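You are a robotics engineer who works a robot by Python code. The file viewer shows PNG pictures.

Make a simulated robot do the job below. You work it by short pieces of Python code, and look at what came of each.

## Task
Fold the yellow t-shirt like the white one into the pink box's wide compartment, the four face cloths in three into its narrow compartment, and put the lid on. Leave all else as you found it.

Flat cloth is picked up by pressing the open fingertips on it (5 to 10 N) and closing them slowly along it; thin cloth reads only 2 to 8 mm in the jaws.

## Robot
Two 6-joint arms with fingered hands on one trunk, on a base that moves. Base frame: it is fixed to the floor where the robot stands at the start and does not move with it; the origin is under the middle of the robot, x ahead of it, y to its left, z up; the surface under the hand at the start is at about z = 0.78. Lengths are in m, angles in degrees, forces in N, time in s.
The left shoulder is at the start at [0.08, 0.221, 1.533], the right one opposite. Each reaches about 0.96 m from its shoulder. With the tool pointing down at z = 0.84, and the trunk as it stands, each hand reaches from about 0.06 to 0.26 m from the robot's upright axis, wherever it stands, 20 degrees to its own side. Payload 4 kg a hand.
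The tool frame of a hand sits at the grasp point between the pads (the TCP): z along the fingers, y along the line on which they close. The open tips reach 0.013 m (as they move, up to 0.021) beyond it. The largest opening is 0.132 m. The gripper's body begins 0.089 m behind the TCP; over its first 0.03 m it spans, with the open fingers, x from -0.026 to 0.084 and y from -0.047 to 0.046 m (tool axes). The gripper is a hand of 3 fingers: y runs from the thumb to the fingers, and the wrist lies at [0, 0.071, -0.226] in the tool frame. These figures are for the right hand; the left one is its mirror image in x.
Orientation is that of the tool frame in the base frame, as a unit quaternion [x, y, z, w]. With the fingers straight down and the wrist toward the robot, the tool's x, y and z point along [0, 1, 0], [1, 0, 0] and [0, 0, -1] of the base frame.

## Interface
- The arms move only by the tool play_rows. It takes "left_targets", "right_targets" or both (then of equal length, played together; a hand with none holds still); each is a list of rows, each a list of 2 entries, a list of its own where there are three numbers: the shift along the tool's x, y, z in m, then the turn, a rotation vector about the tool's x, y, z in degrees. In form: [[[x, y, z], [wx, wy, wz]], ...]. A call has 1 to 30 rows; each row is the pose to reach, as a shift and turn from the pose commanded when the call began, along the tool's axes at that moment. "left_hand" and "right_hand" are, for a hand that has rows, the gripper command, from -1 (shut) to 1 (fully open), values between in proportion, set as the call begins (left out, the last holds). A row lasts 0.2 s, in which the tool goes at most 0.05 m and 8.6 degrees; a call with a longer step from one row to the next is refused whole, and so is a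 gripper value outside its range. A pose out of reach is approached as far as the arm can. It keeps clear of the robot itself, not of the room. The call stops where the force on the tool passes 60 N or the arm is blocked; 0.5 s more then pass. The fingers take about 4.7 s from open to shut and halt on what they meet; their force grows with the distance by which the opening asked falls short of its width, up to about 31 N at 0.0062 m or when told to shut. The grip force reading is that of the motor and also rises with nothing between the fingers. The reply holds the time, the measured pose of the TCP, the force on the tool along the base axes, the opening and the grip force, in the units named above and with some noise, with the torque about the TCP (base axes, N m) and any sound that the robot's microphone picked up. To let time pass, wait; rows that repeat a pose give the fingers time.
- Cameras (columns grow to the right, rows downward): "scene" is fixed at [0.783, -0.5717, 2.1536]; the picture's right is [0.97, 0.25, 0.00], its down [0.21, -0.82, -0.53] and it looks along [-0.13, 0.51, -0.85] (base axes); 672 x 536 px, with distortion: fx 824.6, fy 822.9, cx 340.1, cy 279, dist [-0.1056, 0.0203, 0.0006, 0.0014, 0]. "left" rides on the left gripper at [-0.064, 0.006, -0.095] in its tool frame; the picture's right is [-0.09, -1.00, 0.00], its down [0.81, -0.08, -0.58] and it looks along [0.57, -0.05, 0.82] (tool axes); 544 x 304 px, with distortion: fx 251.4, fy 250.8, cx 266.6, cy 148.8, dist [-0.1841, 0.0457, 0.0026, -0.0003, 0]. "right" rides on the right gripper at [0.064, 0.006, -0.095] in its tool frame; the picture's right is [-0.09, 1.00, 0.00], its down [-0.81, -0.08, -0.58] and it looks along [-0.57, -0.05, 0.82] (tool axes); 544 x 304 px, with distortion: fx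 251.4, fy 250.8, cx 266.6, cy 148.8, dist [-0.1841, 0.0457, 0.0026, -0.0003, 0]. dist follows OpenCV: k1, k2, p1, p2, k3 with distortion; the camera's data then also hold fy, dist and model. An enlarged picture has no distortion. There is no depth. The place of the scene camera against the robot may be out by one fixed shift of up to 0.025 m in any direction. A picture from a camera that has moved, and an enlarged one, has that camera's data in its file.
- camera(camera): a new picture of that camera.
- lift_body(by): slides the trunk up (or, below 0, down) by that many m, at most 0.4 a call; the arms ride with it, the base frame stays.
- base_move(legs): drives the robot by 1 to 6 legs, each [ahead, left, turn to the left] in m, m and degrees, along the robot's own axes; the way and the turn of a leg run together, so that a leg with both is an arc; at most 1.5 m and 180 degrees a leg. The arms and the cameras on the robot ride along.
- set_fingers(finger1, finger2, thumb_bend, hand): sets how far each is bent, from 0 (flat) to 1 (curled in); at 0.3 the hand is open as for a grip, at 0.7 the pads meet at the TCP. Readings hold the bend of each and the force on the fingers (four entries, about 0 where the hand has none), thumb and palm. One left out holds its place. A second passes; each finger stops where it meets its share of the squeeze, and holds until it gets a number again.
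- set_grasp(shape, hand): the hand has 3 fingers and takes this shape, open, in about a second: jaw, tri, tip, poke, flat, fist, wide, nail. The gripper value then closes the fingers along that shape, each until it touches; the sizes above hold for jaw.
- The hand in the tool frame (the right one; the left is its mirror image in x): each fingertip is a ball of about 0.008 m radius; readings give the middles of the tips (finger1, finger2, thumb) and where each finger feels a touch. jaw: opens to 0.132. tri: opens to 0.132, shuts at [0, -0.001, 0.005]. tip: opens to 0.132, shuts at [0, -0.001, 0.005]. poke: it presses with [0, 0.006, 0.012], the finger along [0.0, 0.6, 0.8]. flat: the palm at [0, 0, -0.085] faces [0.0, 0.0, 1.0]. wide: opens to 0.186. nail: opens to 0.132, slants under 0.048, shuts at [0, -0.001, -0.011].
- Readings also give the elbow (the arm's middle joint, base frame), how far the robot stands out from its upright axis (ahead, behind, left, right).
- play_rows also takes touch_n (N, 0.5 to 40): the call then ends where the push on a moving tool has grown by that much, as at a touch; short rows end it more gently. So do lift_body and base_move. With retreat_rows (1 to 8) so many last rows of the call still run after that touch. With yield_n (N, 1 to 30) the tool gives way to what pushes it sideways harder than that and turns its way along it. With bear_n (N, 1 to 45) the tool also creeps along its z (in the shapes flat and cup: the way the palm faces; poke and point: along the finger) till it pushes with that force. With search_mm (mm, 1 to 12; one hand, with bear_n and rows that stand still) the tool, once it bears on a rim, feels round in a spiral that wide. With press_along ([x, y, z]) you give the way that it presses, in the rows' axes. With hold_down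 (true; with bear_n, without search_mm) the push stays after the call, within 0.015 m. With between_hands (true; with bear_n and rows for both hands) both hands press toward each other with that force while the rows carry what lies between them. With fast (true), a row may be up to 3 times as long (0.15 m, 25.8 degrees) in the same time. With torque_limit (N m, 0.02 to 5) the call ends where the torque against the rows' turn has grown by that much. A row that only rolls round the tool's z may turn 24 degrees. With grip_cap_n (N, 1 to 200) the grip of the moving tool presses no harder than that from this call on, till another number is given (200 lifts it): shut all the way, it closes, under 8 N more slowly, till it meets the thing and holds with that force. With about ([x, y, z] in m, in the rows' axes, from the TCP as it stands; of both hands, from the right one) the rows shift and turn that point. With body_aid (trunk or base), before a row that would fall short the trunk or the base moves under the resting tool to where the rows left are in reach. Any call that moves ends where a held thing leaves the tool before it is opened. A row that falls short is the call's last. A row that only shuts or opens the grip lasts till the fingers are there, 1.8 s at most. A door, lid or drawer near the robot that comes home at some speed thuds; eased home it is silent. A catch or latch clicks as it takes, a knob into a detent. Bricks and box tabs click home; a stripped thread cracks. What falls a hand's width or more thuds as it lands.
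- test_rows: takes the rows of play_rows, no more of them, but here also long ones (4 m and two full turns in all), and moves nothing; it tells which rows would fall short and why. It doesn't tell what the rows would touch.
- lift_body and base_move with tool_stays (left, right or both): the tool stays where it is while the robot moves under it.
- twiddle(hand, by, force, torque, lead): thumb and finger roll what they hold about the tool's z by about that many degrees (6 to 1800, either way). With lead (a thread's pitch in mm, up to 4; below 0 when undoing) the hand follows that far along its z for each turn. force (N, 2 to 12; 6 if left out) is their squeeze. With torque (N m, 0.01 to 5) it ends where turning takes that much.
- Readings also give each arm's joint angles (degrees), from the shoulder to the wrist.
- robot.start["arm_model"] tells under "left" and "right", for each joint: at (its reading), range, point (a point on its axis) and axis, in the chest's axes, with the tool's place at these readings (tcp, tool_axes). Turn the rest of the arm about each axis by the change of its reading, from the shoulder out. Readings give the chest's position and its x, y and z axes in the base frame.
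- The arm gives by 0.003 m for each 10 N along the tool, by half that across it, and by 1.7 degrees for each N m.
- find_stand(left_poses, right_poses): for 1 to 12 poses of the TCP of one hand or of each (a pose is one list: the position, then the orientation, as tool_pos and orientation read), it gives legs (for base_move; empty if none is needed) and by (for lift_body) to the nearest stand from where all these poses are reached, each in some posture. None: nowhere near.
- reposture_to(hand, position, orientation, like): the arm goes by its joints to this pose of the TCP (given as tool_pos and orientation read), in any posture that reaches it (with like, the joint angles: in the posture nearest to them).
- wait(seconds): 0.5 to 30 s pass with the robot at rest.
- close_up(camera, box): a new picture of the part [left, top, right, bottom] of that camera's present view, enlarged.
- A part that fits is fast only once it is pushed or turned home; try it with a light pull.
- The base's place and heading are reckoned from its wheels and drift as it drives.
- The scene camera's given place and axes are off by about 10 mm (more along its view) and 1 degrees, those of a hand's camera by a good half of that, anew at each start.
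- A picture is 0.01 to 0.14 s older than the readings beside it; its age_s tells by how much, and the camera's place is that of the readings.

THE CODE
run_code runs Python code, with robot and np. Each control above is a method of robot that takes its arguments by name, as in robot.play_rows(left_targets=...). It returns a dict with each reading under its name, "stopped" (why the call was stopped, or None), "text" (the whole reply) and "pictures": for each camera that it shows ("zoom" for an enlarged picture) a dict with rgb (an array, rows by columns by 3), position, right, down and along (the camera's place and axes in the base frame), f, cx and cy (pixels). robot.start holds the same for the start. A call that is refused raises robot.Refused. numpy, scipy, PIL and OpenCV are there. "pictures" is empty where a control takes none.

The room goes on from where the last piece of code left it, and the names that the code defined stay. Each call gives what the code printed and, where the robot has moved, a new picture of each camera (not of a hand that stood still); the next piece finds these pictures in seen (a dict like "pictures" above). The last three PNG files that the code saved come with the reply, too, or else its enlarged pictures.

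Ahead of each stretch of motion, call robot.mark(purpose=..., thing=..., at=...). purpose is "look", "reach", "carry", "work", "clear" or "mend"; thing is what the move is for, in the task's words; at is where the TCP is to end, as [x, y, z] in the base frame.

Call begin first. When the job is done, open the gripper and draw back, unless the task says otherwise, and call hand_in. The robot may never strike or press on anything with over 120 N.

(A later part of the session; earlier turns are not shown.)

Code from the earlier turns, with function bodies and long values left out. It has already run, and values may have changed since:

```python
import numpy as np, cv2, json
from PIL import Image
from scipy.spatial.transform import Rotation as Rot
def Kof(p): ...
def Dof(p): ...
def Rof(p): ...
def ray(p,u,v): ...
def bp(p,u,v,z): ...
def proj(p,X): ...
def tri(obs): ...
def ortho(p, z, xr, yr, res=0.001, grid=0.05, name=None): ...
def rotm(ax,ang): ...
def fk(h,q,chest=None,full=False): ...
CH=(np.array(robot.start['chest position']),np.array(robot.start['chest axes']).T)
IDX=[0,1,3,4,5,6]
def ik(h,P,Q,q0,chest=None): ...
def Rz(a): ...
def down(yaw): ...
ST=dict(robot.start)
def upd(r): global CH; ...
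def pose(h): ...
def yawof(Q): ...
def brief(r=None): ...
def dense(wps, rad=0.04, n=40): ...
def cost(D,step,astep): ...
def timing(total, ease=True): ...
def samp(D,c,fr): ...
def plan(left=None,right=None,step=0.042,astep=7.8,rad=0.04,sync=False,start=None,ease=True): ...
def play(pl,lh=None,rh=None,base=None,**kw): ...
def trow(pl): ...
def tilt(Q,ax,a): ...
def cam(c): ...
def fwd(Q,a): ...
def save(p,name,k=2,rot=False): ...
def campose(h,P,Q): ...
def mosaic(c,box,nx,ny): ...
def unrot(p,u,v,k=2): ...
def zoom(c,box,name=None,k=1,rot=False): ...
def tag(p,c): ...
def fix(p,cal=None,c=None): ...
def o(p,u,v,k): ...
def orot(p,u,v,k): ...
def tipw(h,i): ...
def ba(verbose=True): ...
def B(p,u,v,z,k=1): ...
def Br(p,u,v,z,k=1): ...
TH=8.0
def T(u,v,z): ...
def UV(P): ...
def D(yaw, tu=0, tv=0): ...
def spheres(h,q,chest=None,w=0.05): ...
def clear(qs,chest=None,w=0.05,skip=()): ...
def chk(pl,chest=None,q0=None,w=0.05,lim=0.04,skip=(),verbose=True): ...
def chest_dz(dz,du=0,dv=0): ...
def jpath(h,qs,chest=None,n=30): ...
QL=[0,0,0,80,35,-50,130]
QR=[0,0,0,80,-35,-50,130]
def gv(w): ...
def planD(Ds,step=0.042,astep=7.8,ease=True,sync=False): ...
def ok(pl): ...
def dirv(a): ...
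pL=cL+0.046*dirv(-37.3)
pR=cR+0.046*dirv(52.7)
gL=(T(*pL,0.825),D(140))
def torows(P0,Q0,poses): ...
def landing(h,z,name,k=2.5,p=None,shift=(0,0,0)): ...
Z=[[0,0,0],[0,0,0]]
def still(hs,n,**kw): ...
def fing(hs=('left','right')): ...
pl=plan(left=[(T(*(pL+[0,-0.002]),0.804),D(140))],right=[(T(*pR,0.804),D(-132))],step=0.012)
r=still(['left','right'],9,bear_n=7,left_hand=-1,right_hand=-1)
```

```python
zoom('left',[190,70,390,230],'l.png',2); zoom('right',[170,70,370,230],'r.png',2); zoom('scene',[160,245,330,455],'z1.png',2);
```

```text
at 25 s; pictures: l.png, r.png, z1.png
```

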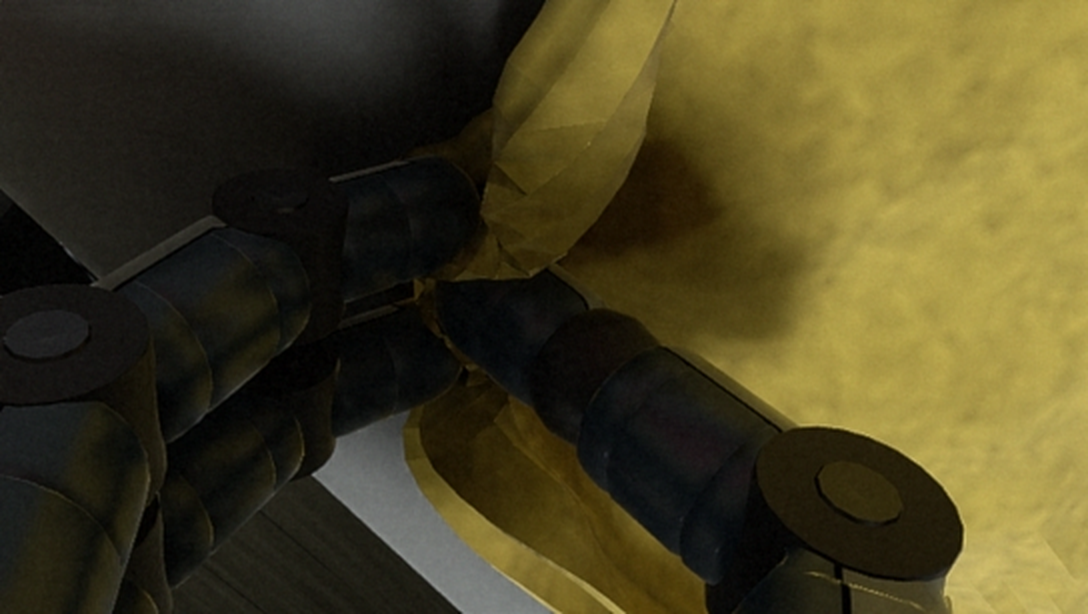

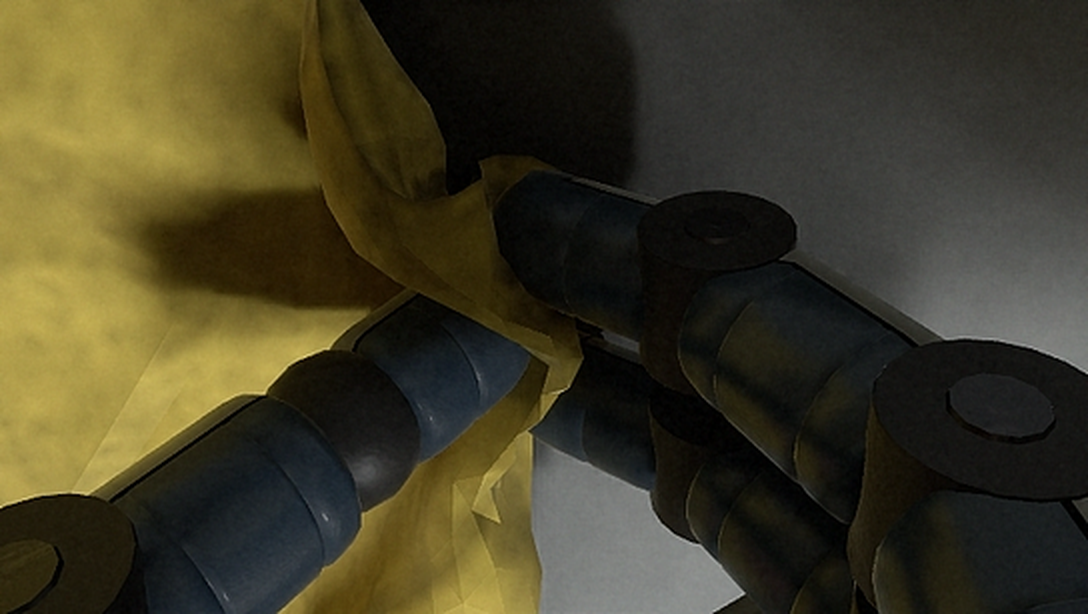

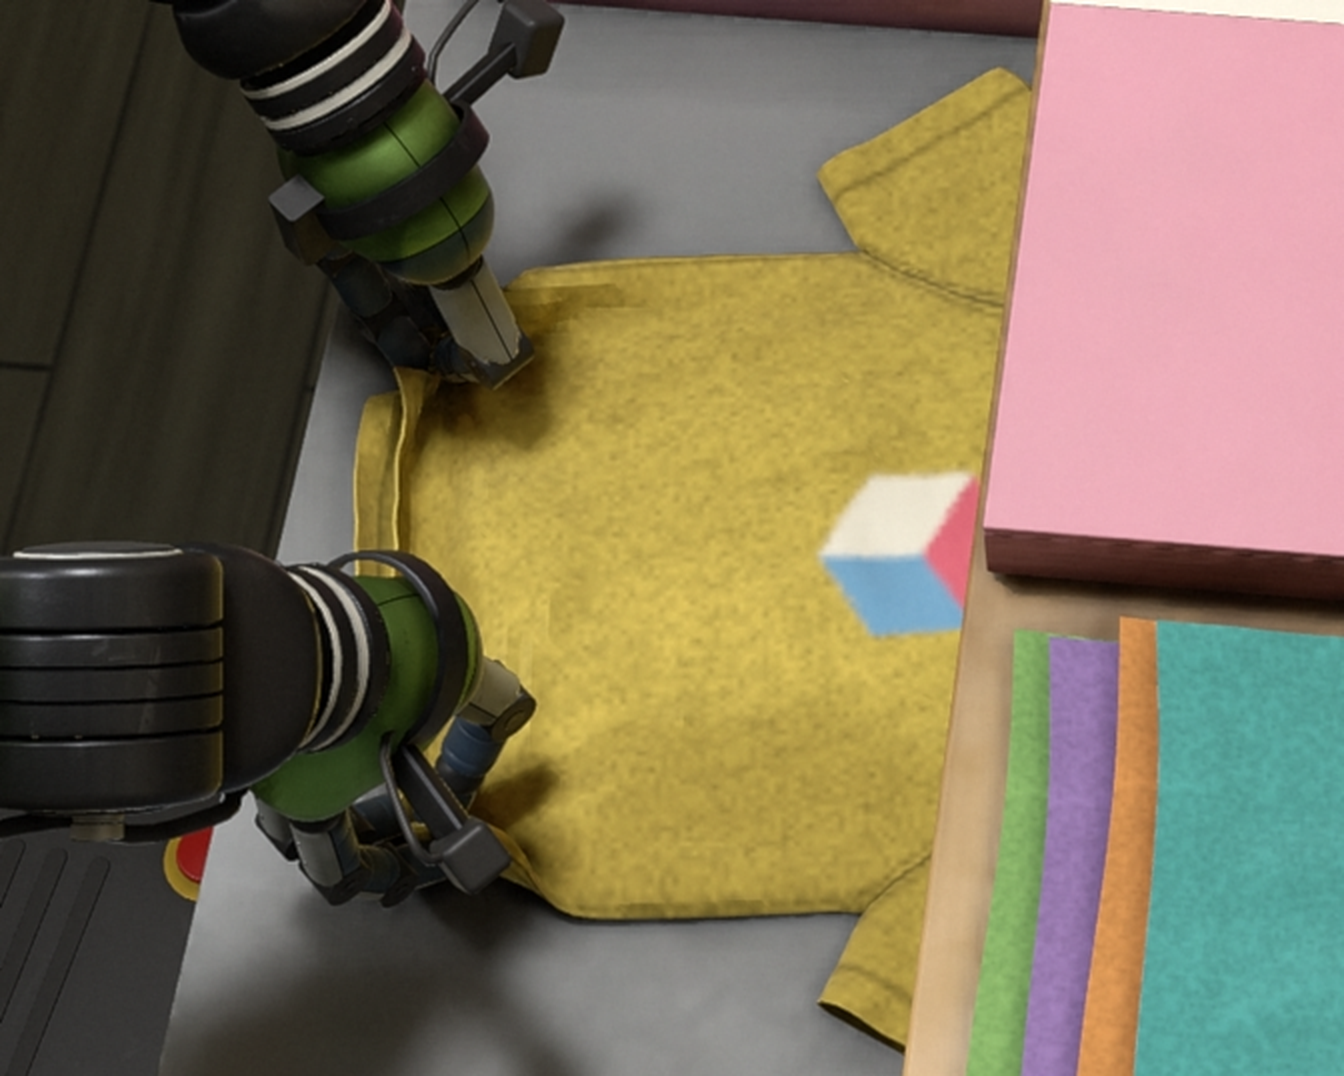

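```python
def both(u,z,half=0.108,vc=0.005,tu=0,yl=135,yr=-135,du=0): return (T(u-du,vc+half,z),D(yl,tu)),(T(u+du,vc-half,z),D(yr,tu))
def plan2(ws,**kw): return plan(left=[w[0] for w in ws],right=[w[1] for w in ws],sync=True,**kw)
ws=[both(0.37,0.84,0.104,du=0.012,yl=140,yr=-132),both(0.33,1.0,0.11,tu=-5),both(0.305,1.115,0.112,tu=-18)]
pl=plan2(ws,step=0.028)
q=chk(pl,w=0.003); print(ok(pl))
st={h:pl[h][-1] for h in pl}
p2=plan2([both(0.36,1.10,0.112,tu=-15),both(0.45,1.03,0.112,tu=-5)],step=0.028,start=st); q2=chk(p2,q0=q,w=0.003)
```

```text
left rows 14 err 0.0000@5 dq 8 end [  -3.  -16.  145.   26. -109.  163.] min [  -8.  -29.   95.   22. -109.  140.] max [ -3. -16. 145.  26. -37. 163.]
right rows 14 err 0.0000@8 dq 7 end [ -22.   -5.  135.   24. -109.  166.] min [ -24.  -17.   84.   20. -109.  131.] max [-22.  -5. 135.  30. -44. 166.]
  close: {}
True
left rows 8 err 0.0000@1 dq 5 end [  1.  -8. 121.  24. -85. 148.] min [  -2.  -15.  121.   24. -108.  148.] max [  1.  -8. 143.  26. -85. 162.]
right rows 8 err 0.0000@1 dq 5 end [-19.   2. 111.  22. -83. 151.] min [ -22.   -4.  111.   22. -108.  151.] max [-19.   2. 133.  24. -83. 165.]
  close: {}
at 25 s; pictures: scene
```

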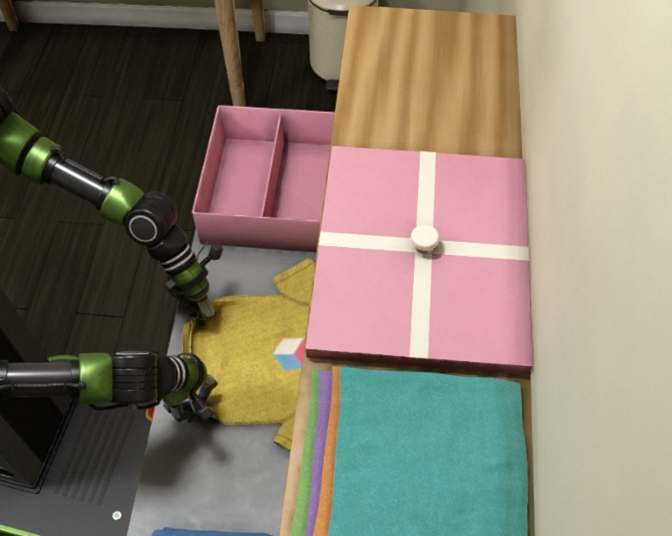

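```python
import time
robot.mark(purpose='work',thing='yellow t-shirt',at=ws[-1][0][0].round(3).tolist())
t0=time.time(); r=play({h:pl[h][:7] for h in pl}); brief(r); print(time.time()-t0)
zoom('scene',[100,230,330,470],'z1.png',2);
```

```text
t 26.7 stopped None
  left [0.3185, 0.1597, 0.9548] yaw 144.0 z [-0.07 -0.01 -1.  ] F [0.1, -3.0, -0.5] w 0.002 gf 31.7 q [-5.2, -28.7, 0.0, 124.6, 21.9, -65.5, 146.6]
  right [0.3533, -0.0539, 0.9551] yaw -126.2 z [-0.06 -0.01 -1.  ] F [0.3, 3.2, 0.0] w 0.002 gf 31.2 q [-24.6, -17.2, 0.0, 116.8, 20.6, -68.0, 149.4]
32.661582231521606
at 27 s; pictures: scene, right, left, z1.png
```

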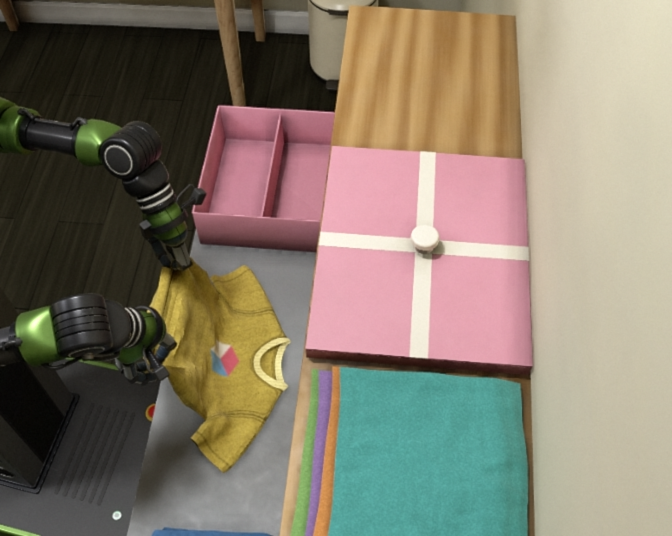

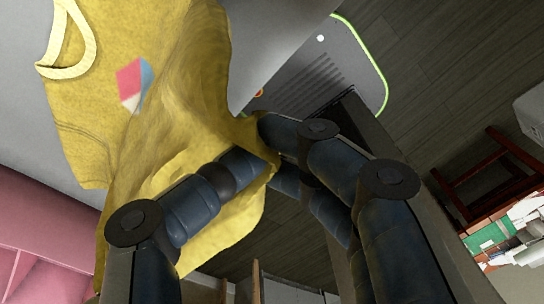

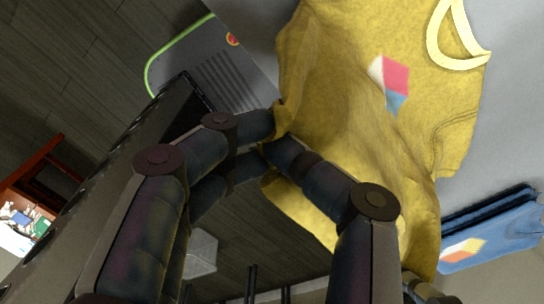

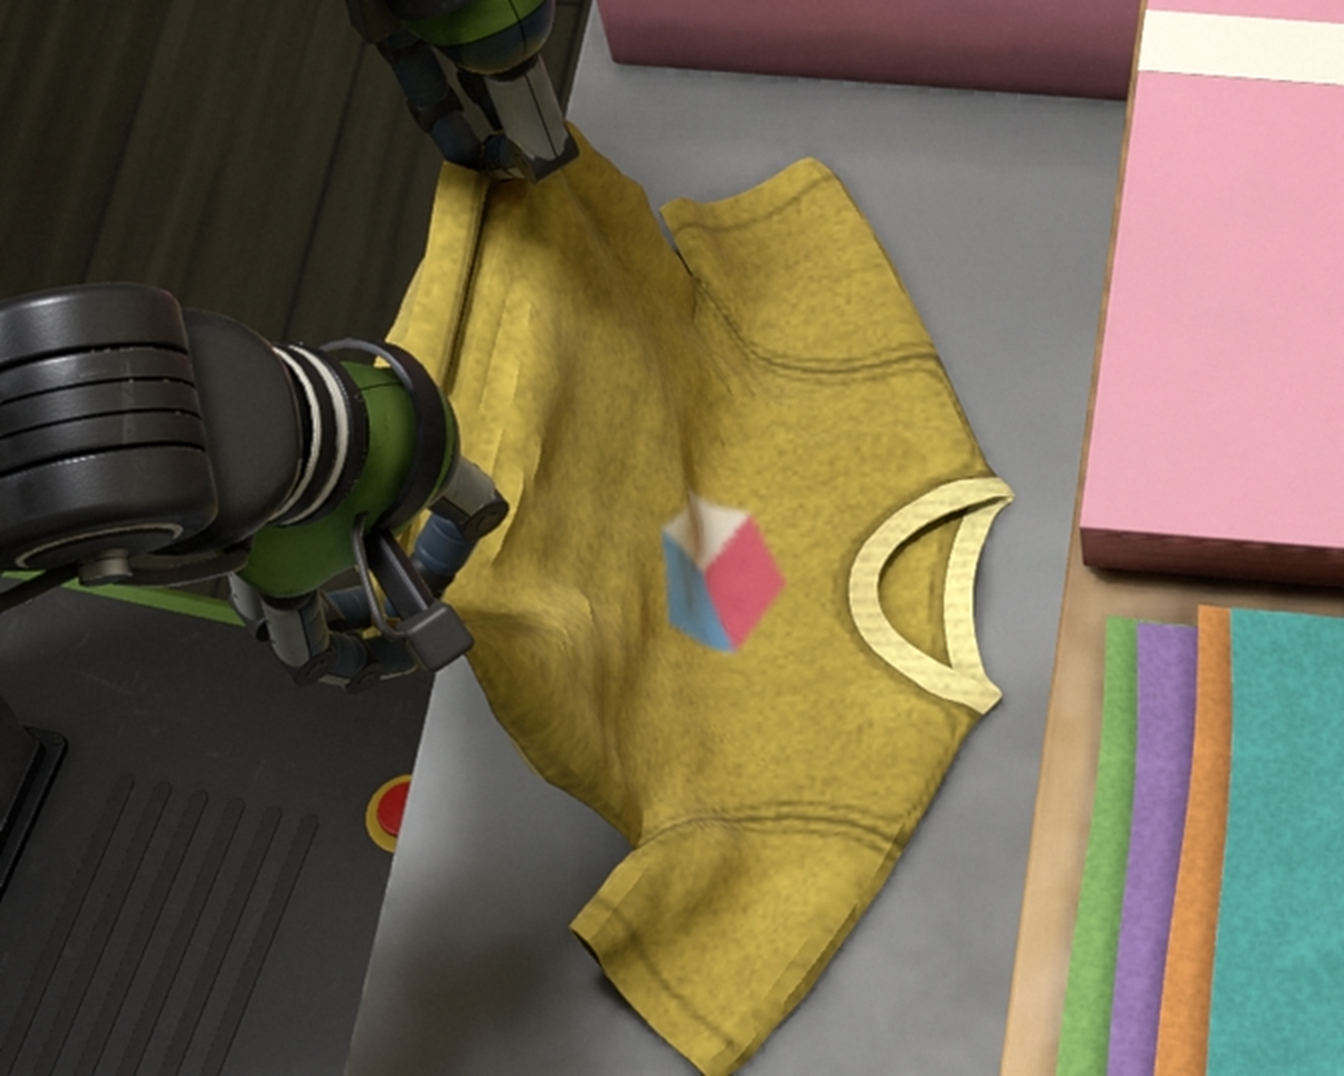

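```python
import datetime
def now(): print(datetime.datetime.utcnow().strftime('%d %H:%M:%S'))
now()
ws=[both(0.325,1.02,0.106,tu=-7),both(0.305,1.115,0.105,tu=-18)]
pl=plan2(ws,step=0.032)
r=play(pl); brief(r)
zoom('scene',[60,200,330,470],'z1.png',2); now()
```

```text
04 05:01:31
t 29.2 stopped None
  left [0.2881, 0.1522, 1.1143] yaw 141.6 z [-0.31 -0.05 -0.95] F [0.1, -2.5, -1.2] w 0.002 gf 31.1 q [-4.0, -16.5, 0.0, 144.7, 25.3, -108.2, 163.9]
  right [0.318, -0.0568, 1.114] yaw -125.4 z [-0.31 -0.05 -0.95] F [0.1, 2.3, -1.2] w 0.0019 gf 31.0 q [-23.9, -5.2, 0.0, 134.7, 23.8, -108.5, 167.1]
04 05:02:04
at 29 s; pictures: scene, right, left, z1.png
```

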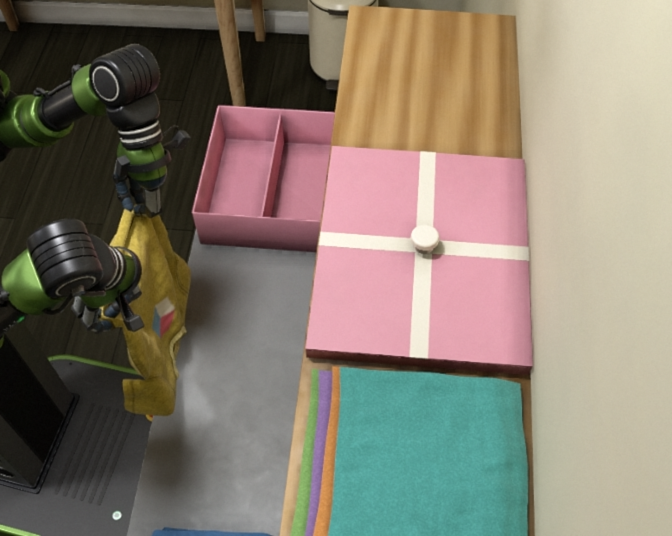

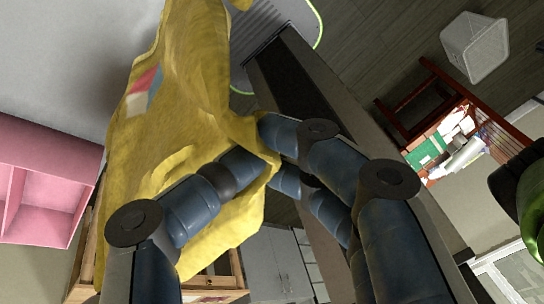

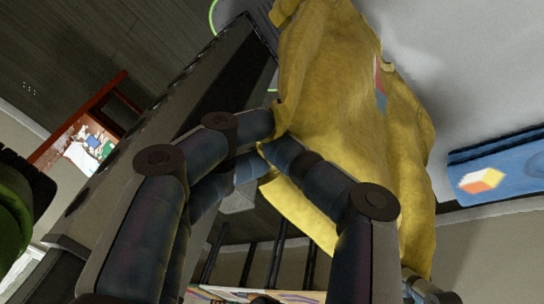

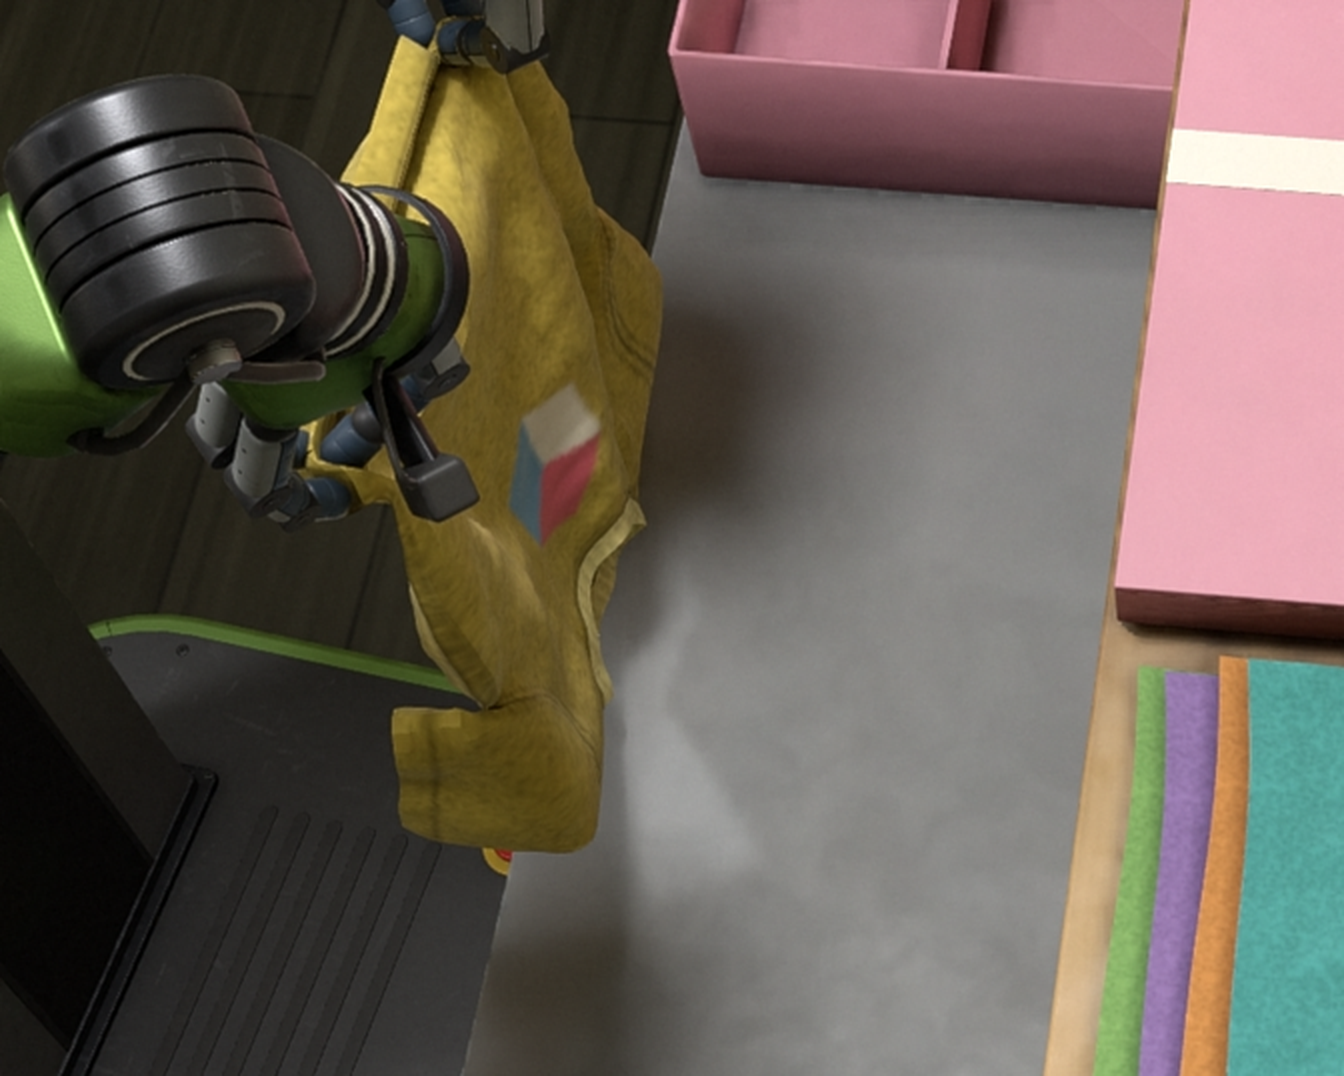

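```python
robot.mark(purpose='work',thing='yellow t-shirt',at=T(0.63,0.11,0.81).round(3).tolist())
ws=[both(0.36,1.105,0.105,tu=-15),both(0.455,1.035,0.105,tu=-5)]
pl=plan2(ws,step=0.028)
r=play(pl); brief(r)
zoom('scene',[60,200,330,470],'z1.png',2); now()
```

```text
t 31.8 stopped None
  left [0.4356, 0.1721, 1.035] yaw 142.8 z [-0.09 -0.01 -1.  ] F [-0.3, -1.7, 0.1] w 0.002 gf 31.0 q [-0.8, -7.2, 0.0, 121.9, 23.0, -85.9, 149.2]
  right [0.465, -0.0354, 1.0351] yaw -126.9 z [-0.08 -0.01 -1.  ] F [-0.1, 1.5, -0.6] w 0.0019 gf 31.0 q [-19.9, 2.6, 0.0, 111.4, 21.7, -83.8, 151.7]
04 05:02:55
at 32 s; pictures: scene, right, left, z1.png
```

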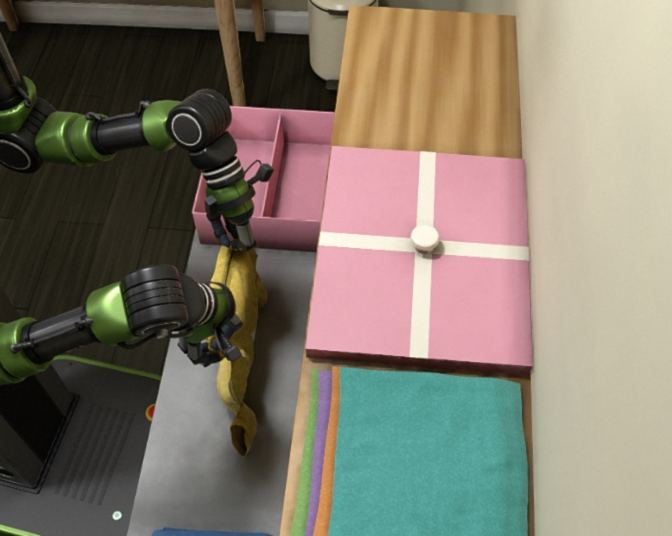

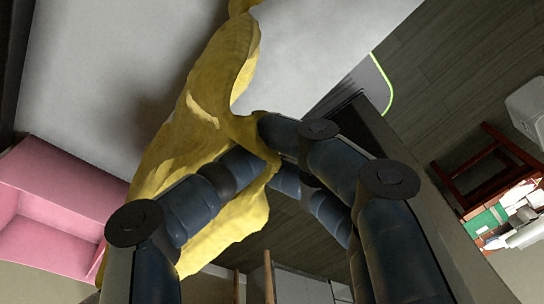

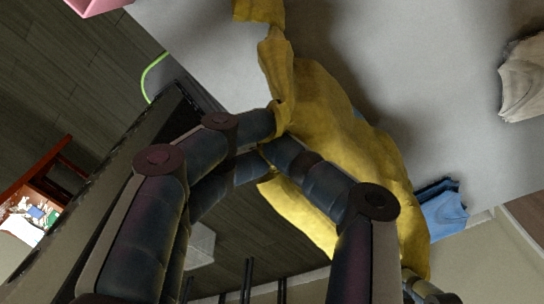

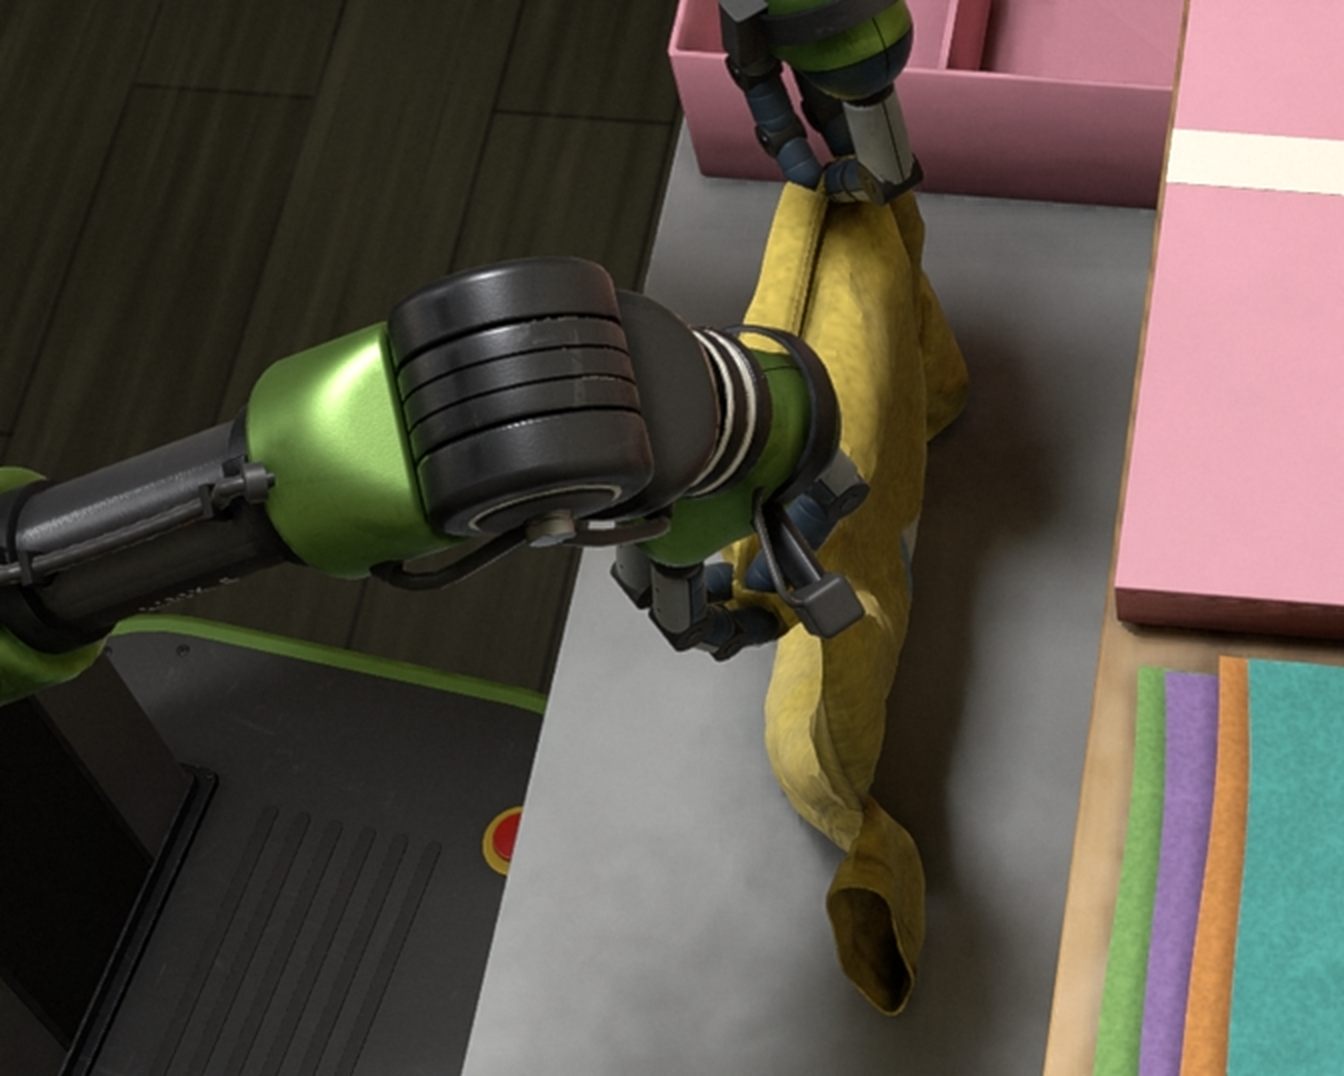

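```python
r=upd(robot.lift_body(by=-0.10)); brief(r); print(CH[0])
zz=zoom('scene',[130,250,330,470],'z1.png',2); now()
```

```text
t 35.1 stopped None
  left [0.4349, 0.1719, 0.936] yaw 142.8 z [-0.09 -0.01 -1.  ] F [-0.4, -1.8, -0.4] w 0.002 gf 31.4 q [-0.8, -7.3, 0.0, 122.3, 22.9, -86.0, 149.3]
  right [0.4654, -0.0351, 0.9355] yaw -126.9 z [-0.08 -0.01 -1.  ] F [-0.3, 1.1, -0.2] w 0.0019 gf 31.2 q [-20.0, 2.6, 0.0, 111.5, 21.7, -83.8, 151.8]
[0.0028 0.0004 1.4328]
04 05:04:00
at 35 s; pictures: scene, right, left, z1.png
```

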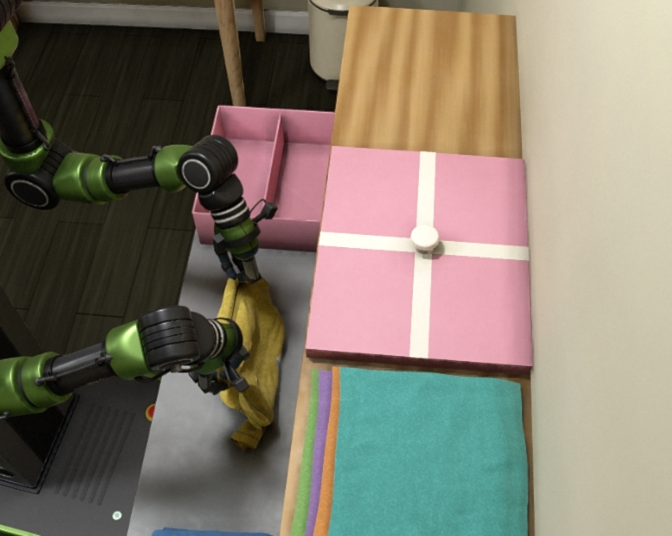

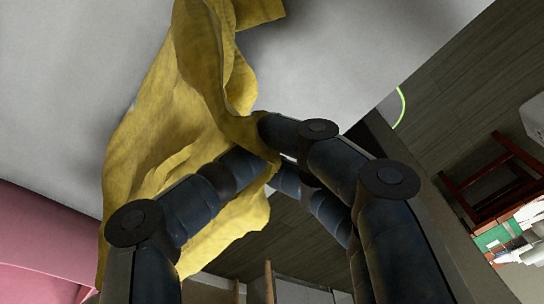

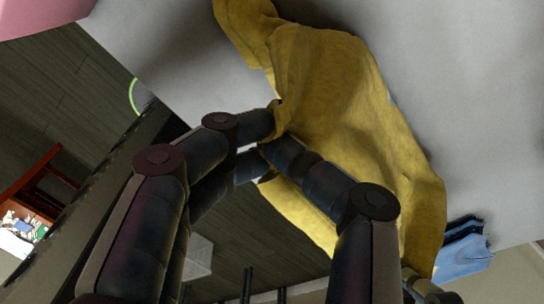

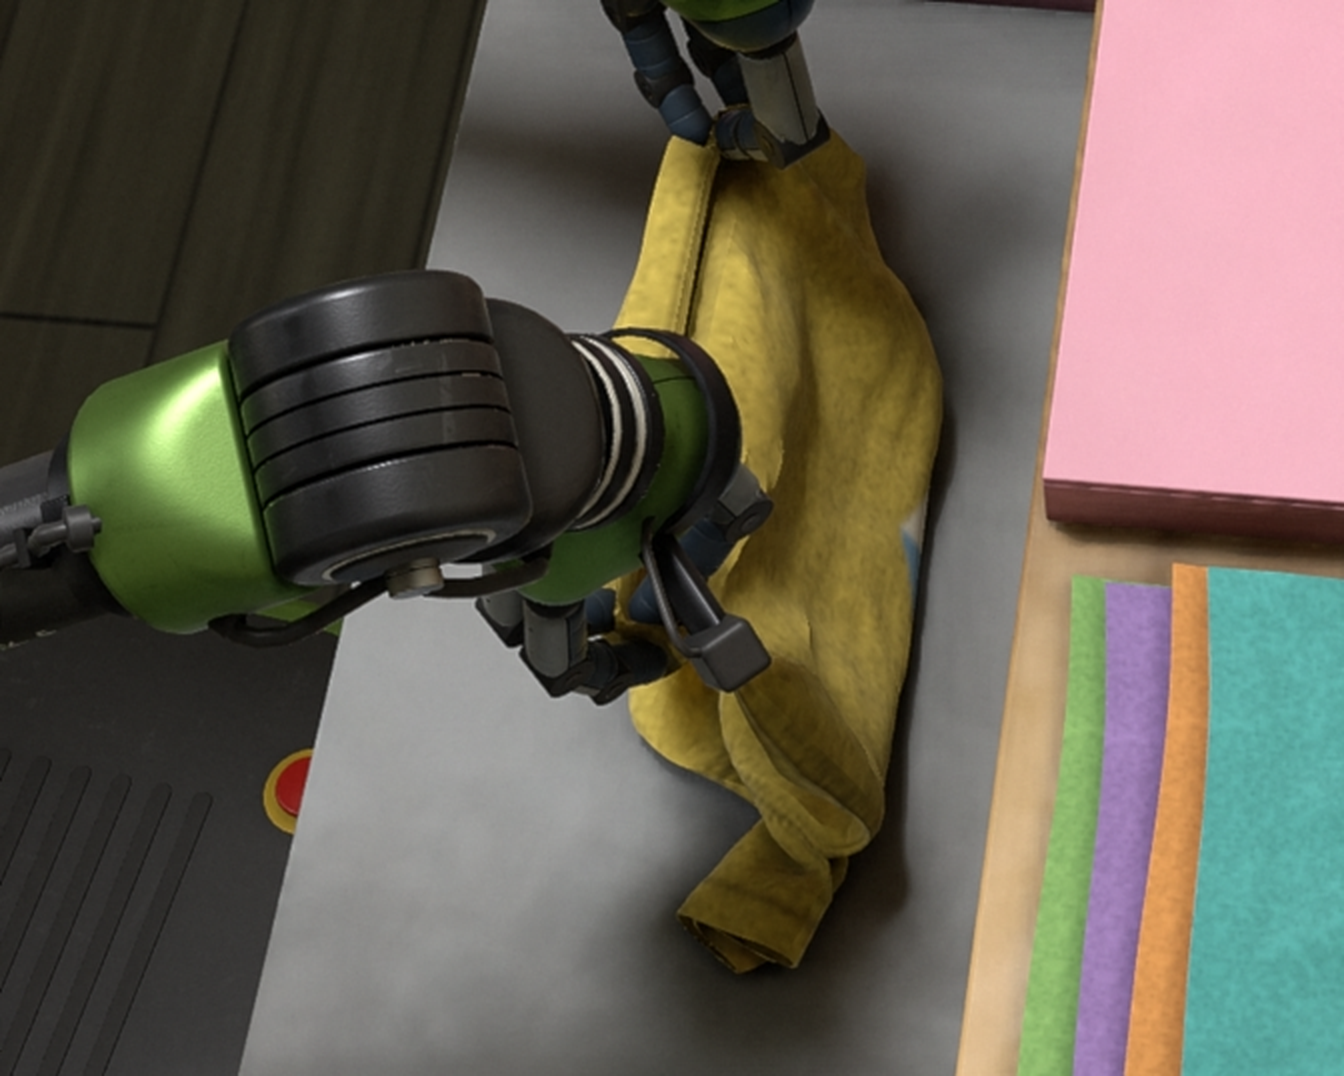

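```python
def probe(l,r_,dz=0,du=0,dv=0,w=0.02,ql=QL,qr=QR,lim=0.05,pr=True):
    ch=(np.array([0,0,1.533])+Rz(TH)@[du,dv,dz],np.eye(3)); qs={}; s=''
    for h,g,q0 in(('left',l,ql),('right',r_,qr)):
        if g is None: continue
        qs[h],e=ik(h,g[0],g[1],q0,ch); s+=' %s%s e%.3f'%(h[0],qs[h][IDX].round(0),e)
    c={k:(round(float(v[0]),3),v[1]) for k,v in clear(qs,ch,w).items() if v[0]<lim and 'table' not in k}
    if pr: print(s,c)
    return qs
for dz in(-0.1,-0.18):
    print('dz',dz,'left flap')
    probe((T(0.44,0.18,0.795),D(90)),(T(0.635,0.115,0.795),D(-110)),dz)
    probe((T(0.44,0.075,0.89),D(90)),(T(0.635,0.078,0.83),D(-110)),dz)
    probe((T(0.44,-0.03,0.81),D(90)),(T(0.635,0.04,0.805),D(-110)),dz)
    print('right flap')
    probe((T(0.635,-0.105,0.795),D(110)),(T(0.44,-0.17,0.795),D(-90)),dz)
    probe((T(0.635,-0.03,0.805),D(110)),(T(0.44,0.04,0.81),D(-90)),dz)
```

```text
dz -0.1 left flap
 l[ 15.  -7.  97.  40. -95.  85.] e0.000 r[-34.  50.  12.  45. -38. 106.] e0.028 {'l:bR': (0.042, 'fing'), 'l:bD': (0.044, 'fing'), 'r:shelf': (0.045, 'wrist')}
 l[ -3.  -6. 112.  39. -96. 108.] e0.000 r[-31.  52.  14.  42. -44. 108.] e0.000 {'r:shelf': (0.017, 'wrist'), 'r:lid': (0.04, 'wrist')}
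 l[-19.  -1.  94.  36. -75. 113.] e0.000 r[-28.  50.  12.  45. -44. 101.] e0.002 {'r:shelf': (0.042, 'wrist'), 'arms': (0.034, 'wrist-fore')}
right flap
 l[-18.  33.  42.  35. -50. 119.] e0.000 r[ -6.   2.  88.  40. -91.  89.] e0.000 {'l:white': (0.037, 'tip')}
 l[-11.  26.  57.  35. -60. 117.] e0.000 r[-35.   9.  81.  37. -74. 112.] e0.000 {'l:shelf': (0.042, 'wrist'), 'arms': (0.015, 'fore-hand')}
dz -0.18 left flap
 l[  15.   -7.  110.   41. -105.   93.] e0.000 r[-34.  48.  30.  34. -52. 121.] e0.000 {'l:bR': (0.042, 'fing'), 'l:bD': (0.044, 'fing')}
 l[  -3.   -2.  122.   41. -106.  118.] e0.000 r[-31.  40.  50.  31. -64. 126.] e0.000 {'r:shelf': (0.017, 'wrist'), 'r:lid': (0.04, 'wrist'), 'arms': (0.044, 'hand-fore')}
 l[-19.  -1. 107.  35. -86. 121.] e0.000 r[-28.  38.  50.  33. -64. 121.] e0.000 {'r:shelf': (0.042, 'wrist'), 'arms': (0.008, 'hand-fore')}
right flap
 l[-18.  29.  63.  30. -64. 130.] e0.000 r[  -6.    2.  101.   41. -101.   97.] e0.000 {'l:white': (0.037, 'tip')}
 l[-11.  24.  73.  32. -72. 126.] e0.000 r[-35.  10.  94.  35. -84. 120.] e0.000 {'l:shelf': (0.042, 'wrist'), 'arms': (-0.006, 'fore-hand')}
at 35 s; pictures: none, as the robot has not moved
```

```python
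robot.mark(purpose='mend',thing='yellow t-shirt',at=T(0.275,0.11,1.125).round(3).tolist())
ch=chest_dz(0.15); st={h:(pose(h)[0]+[0,0,0.15],pose(h)[1]) for h in('left','right')}
ws=[both(0.40,1.125,0.105,tu=-8),both(0.27,1.13,0.105,tu=-18)]
pl=plan2(ws,step=0.03,start=st); q=chk(pl,chest=ch,w=0.003)
r=upd(robot.lift_body(by=0.15)); brief(r)
pl=plan2(ws,step=0.03)
if ok(pl):
    r=play(pl); brief(r)
zz=zoom('scene',[60,200,330,470],'z1.png',2); now()
```

```text
left rows 9 err 0.0000@2 dq 4 end [ -7. -26. 145.  23. -99. 162.] min [ -7. -26. 124.  23. -99. 150.] max [ -1.  -8. 145.  23. -88. 162.]
right rows 9 err 0.0000@7 dq 4 end [ -26.  -14.  136.   22. -101.  166.] min [ -26.  -14.  113.   21. -101.  153.] max [-20.   2. 136.  22. -86. 166.]
  close: {}
t 38.1 stopped None
  left [0.4353, 0.1721, 1.084] yaw 142.8 z [-0.09 -0.01 -1.  ] F [0.2, -1.6, -0.7] w 0.002 gf 31.3 q [-0.8, -7.3, 0.0, 121.9, 22.9, -85.7, 149.2]
  right [0.4645, -0.0355, 1.0846] yaw -126.9 z [-0.08 -0.01 -1.  ] F [0.3, 2.4, -0.4] w 0.0019 gf 30.6 q [-20.0, 2.5, 0.0, 111.5, 21.7, -83.7, 151.7]
t 40.6 stopped None
  left [0.2514, 0.146, 1.1301] yaw 141.8 z [-0.3  -0.04 -0.95] F [0.3, -2.2, -1.0] w 0.002 gf 30.8 q [-6.9, -26.2, 0.0, 144.9, 23.1, -98.4, 162.0]
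  right [0.2813, -0.0612, 1.1303] yaw -125.4 z [-0.31 -0.04 -0.95] F [0.9, 1.3, -0.3] w 0.0019 gf 30.6 q [-26.2, -13.9, 0.0, 136.2, 22.3, -100.9, 166.0]
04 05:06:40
at 41 s; pictures: scene, right, left, z1.png
```

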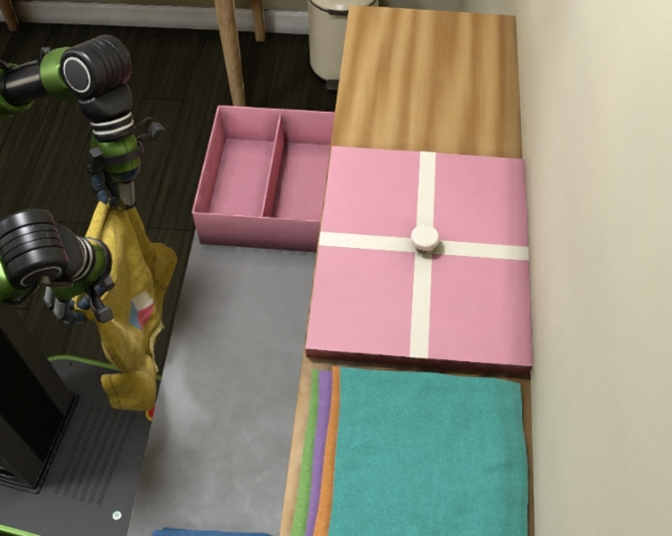

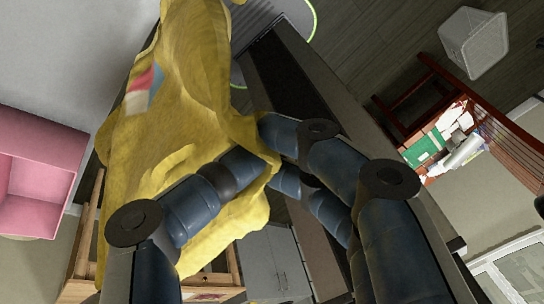

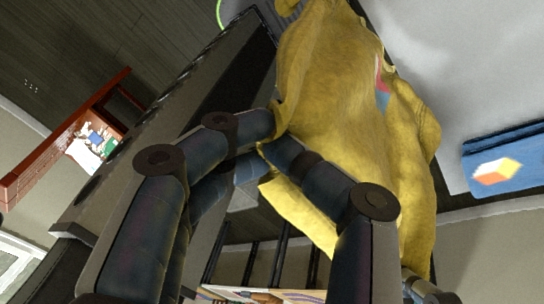

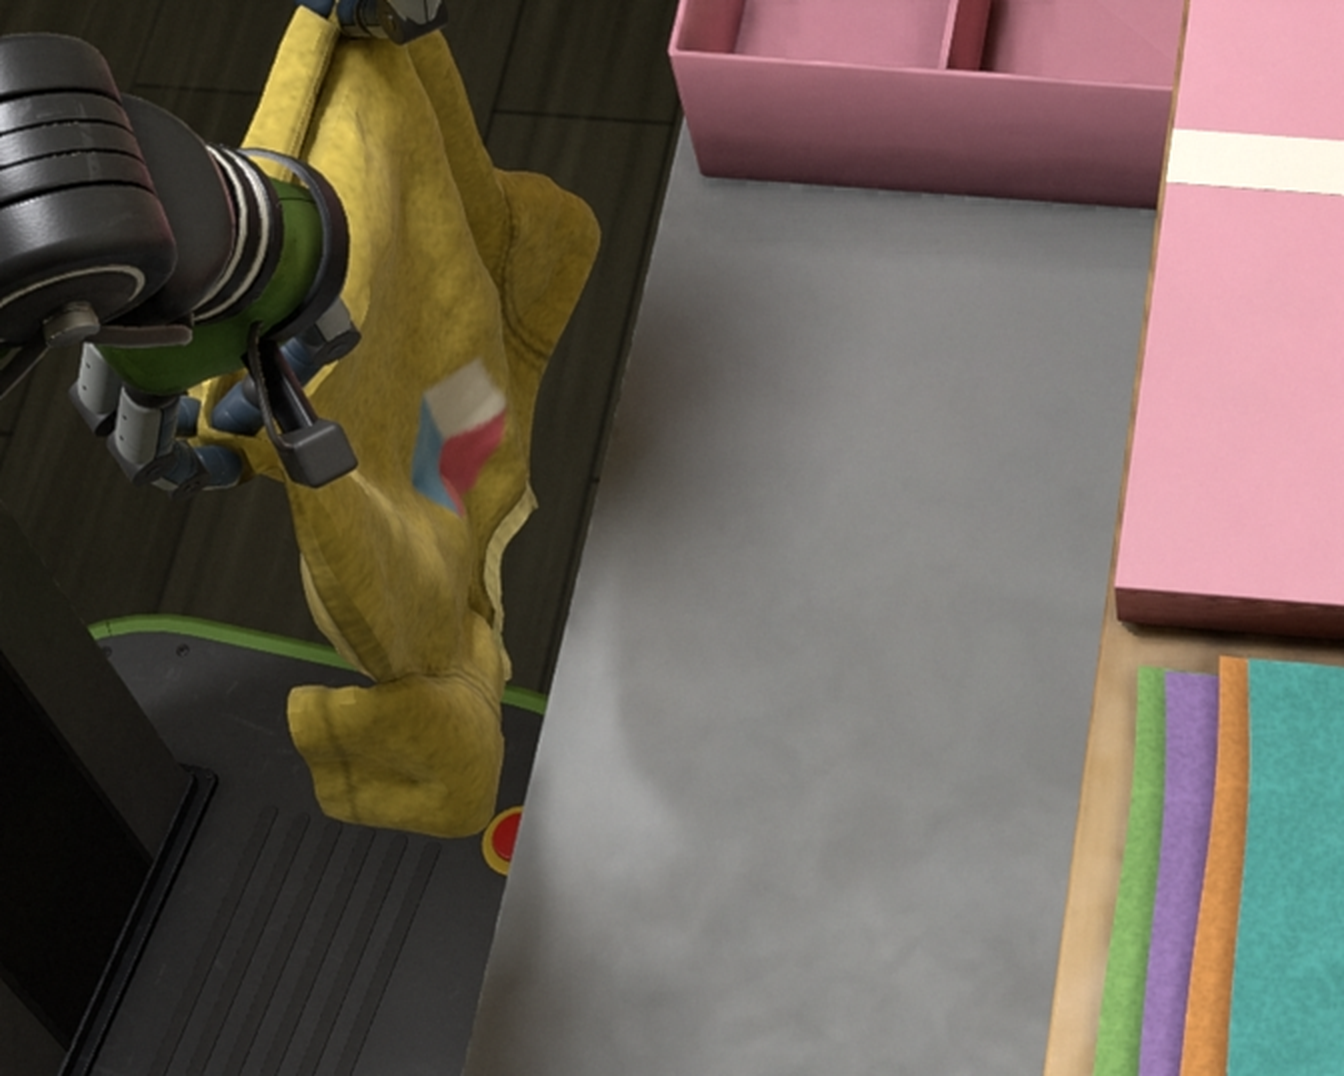

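```python
dz=-0.20; ch=chest_dz(dz); st={h:(pose(h)[0]+[0,0,dz],pose(h)[1]) for h in('left','right')}
ws=[both(0.36,0.90,0.105,tu=-18),both(0.50,0.84,0.105,tu=-18),both(0.60,0.815,0.105,tu=-24)]
pl=plan2(ws,step=0.028,start=st); q=chk(pl,chest=ch,w=0.003)
robot.mark(purpose='work',thing='yellow t-shirt',at=ws[-1][0][0].round(3).tolist())
r=upd(robot.lift_body(by=dz))
pl=plan2(ws,step=0.028)
if ok(pl):
    r=play(pl); brief(r)
zz=zoom('scene',[110,230,330,490],'z1.png',2); now()
```

```text
left rows 15 err 0.0000@12 dq 8 end [  3.  26.  67.  26. -84. 145.] min [ -6. -24.  67.  23. -99. 145.] max [  3.  26. 143.  26. -84. 161.]
right rows 15 err 0.0000@11 dq 11 end [-16.  40.  44.  27. -75. 143.] min [ -25.  -12.   44.   23. -101.  143.] max [-16.  40. 134.  27. -75. 165.]
  close: {'l:shelf': (0.023, 'wrist', 11), 'r:shelf': (0.023, 'wrist', 11)}
t 47.6 stopped None
  left [0.5786, 0.1928, 0.8146] yaw 140.3 z [-0.4  -0.06 -0.91] F [-0.3, -2.7, -1.3] w 0.002 gf 31.3 q [3.0, 24.6, 0.0, 69.1, 26.7, -84.9, 145.5]
  right [0.6094, -0.0167, 0.8149] yaw -124.7 z [-0.4  -0.06 -0.91] F [-1.2, 2.3, -0.9] w 0.0019 gf 31.3 q [-15.6, 38.5, 0.0, 46.2, 26.3, -75.5, 144.1]
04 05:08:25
at 48 s; pictures: scene, right, left, z1.png
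```

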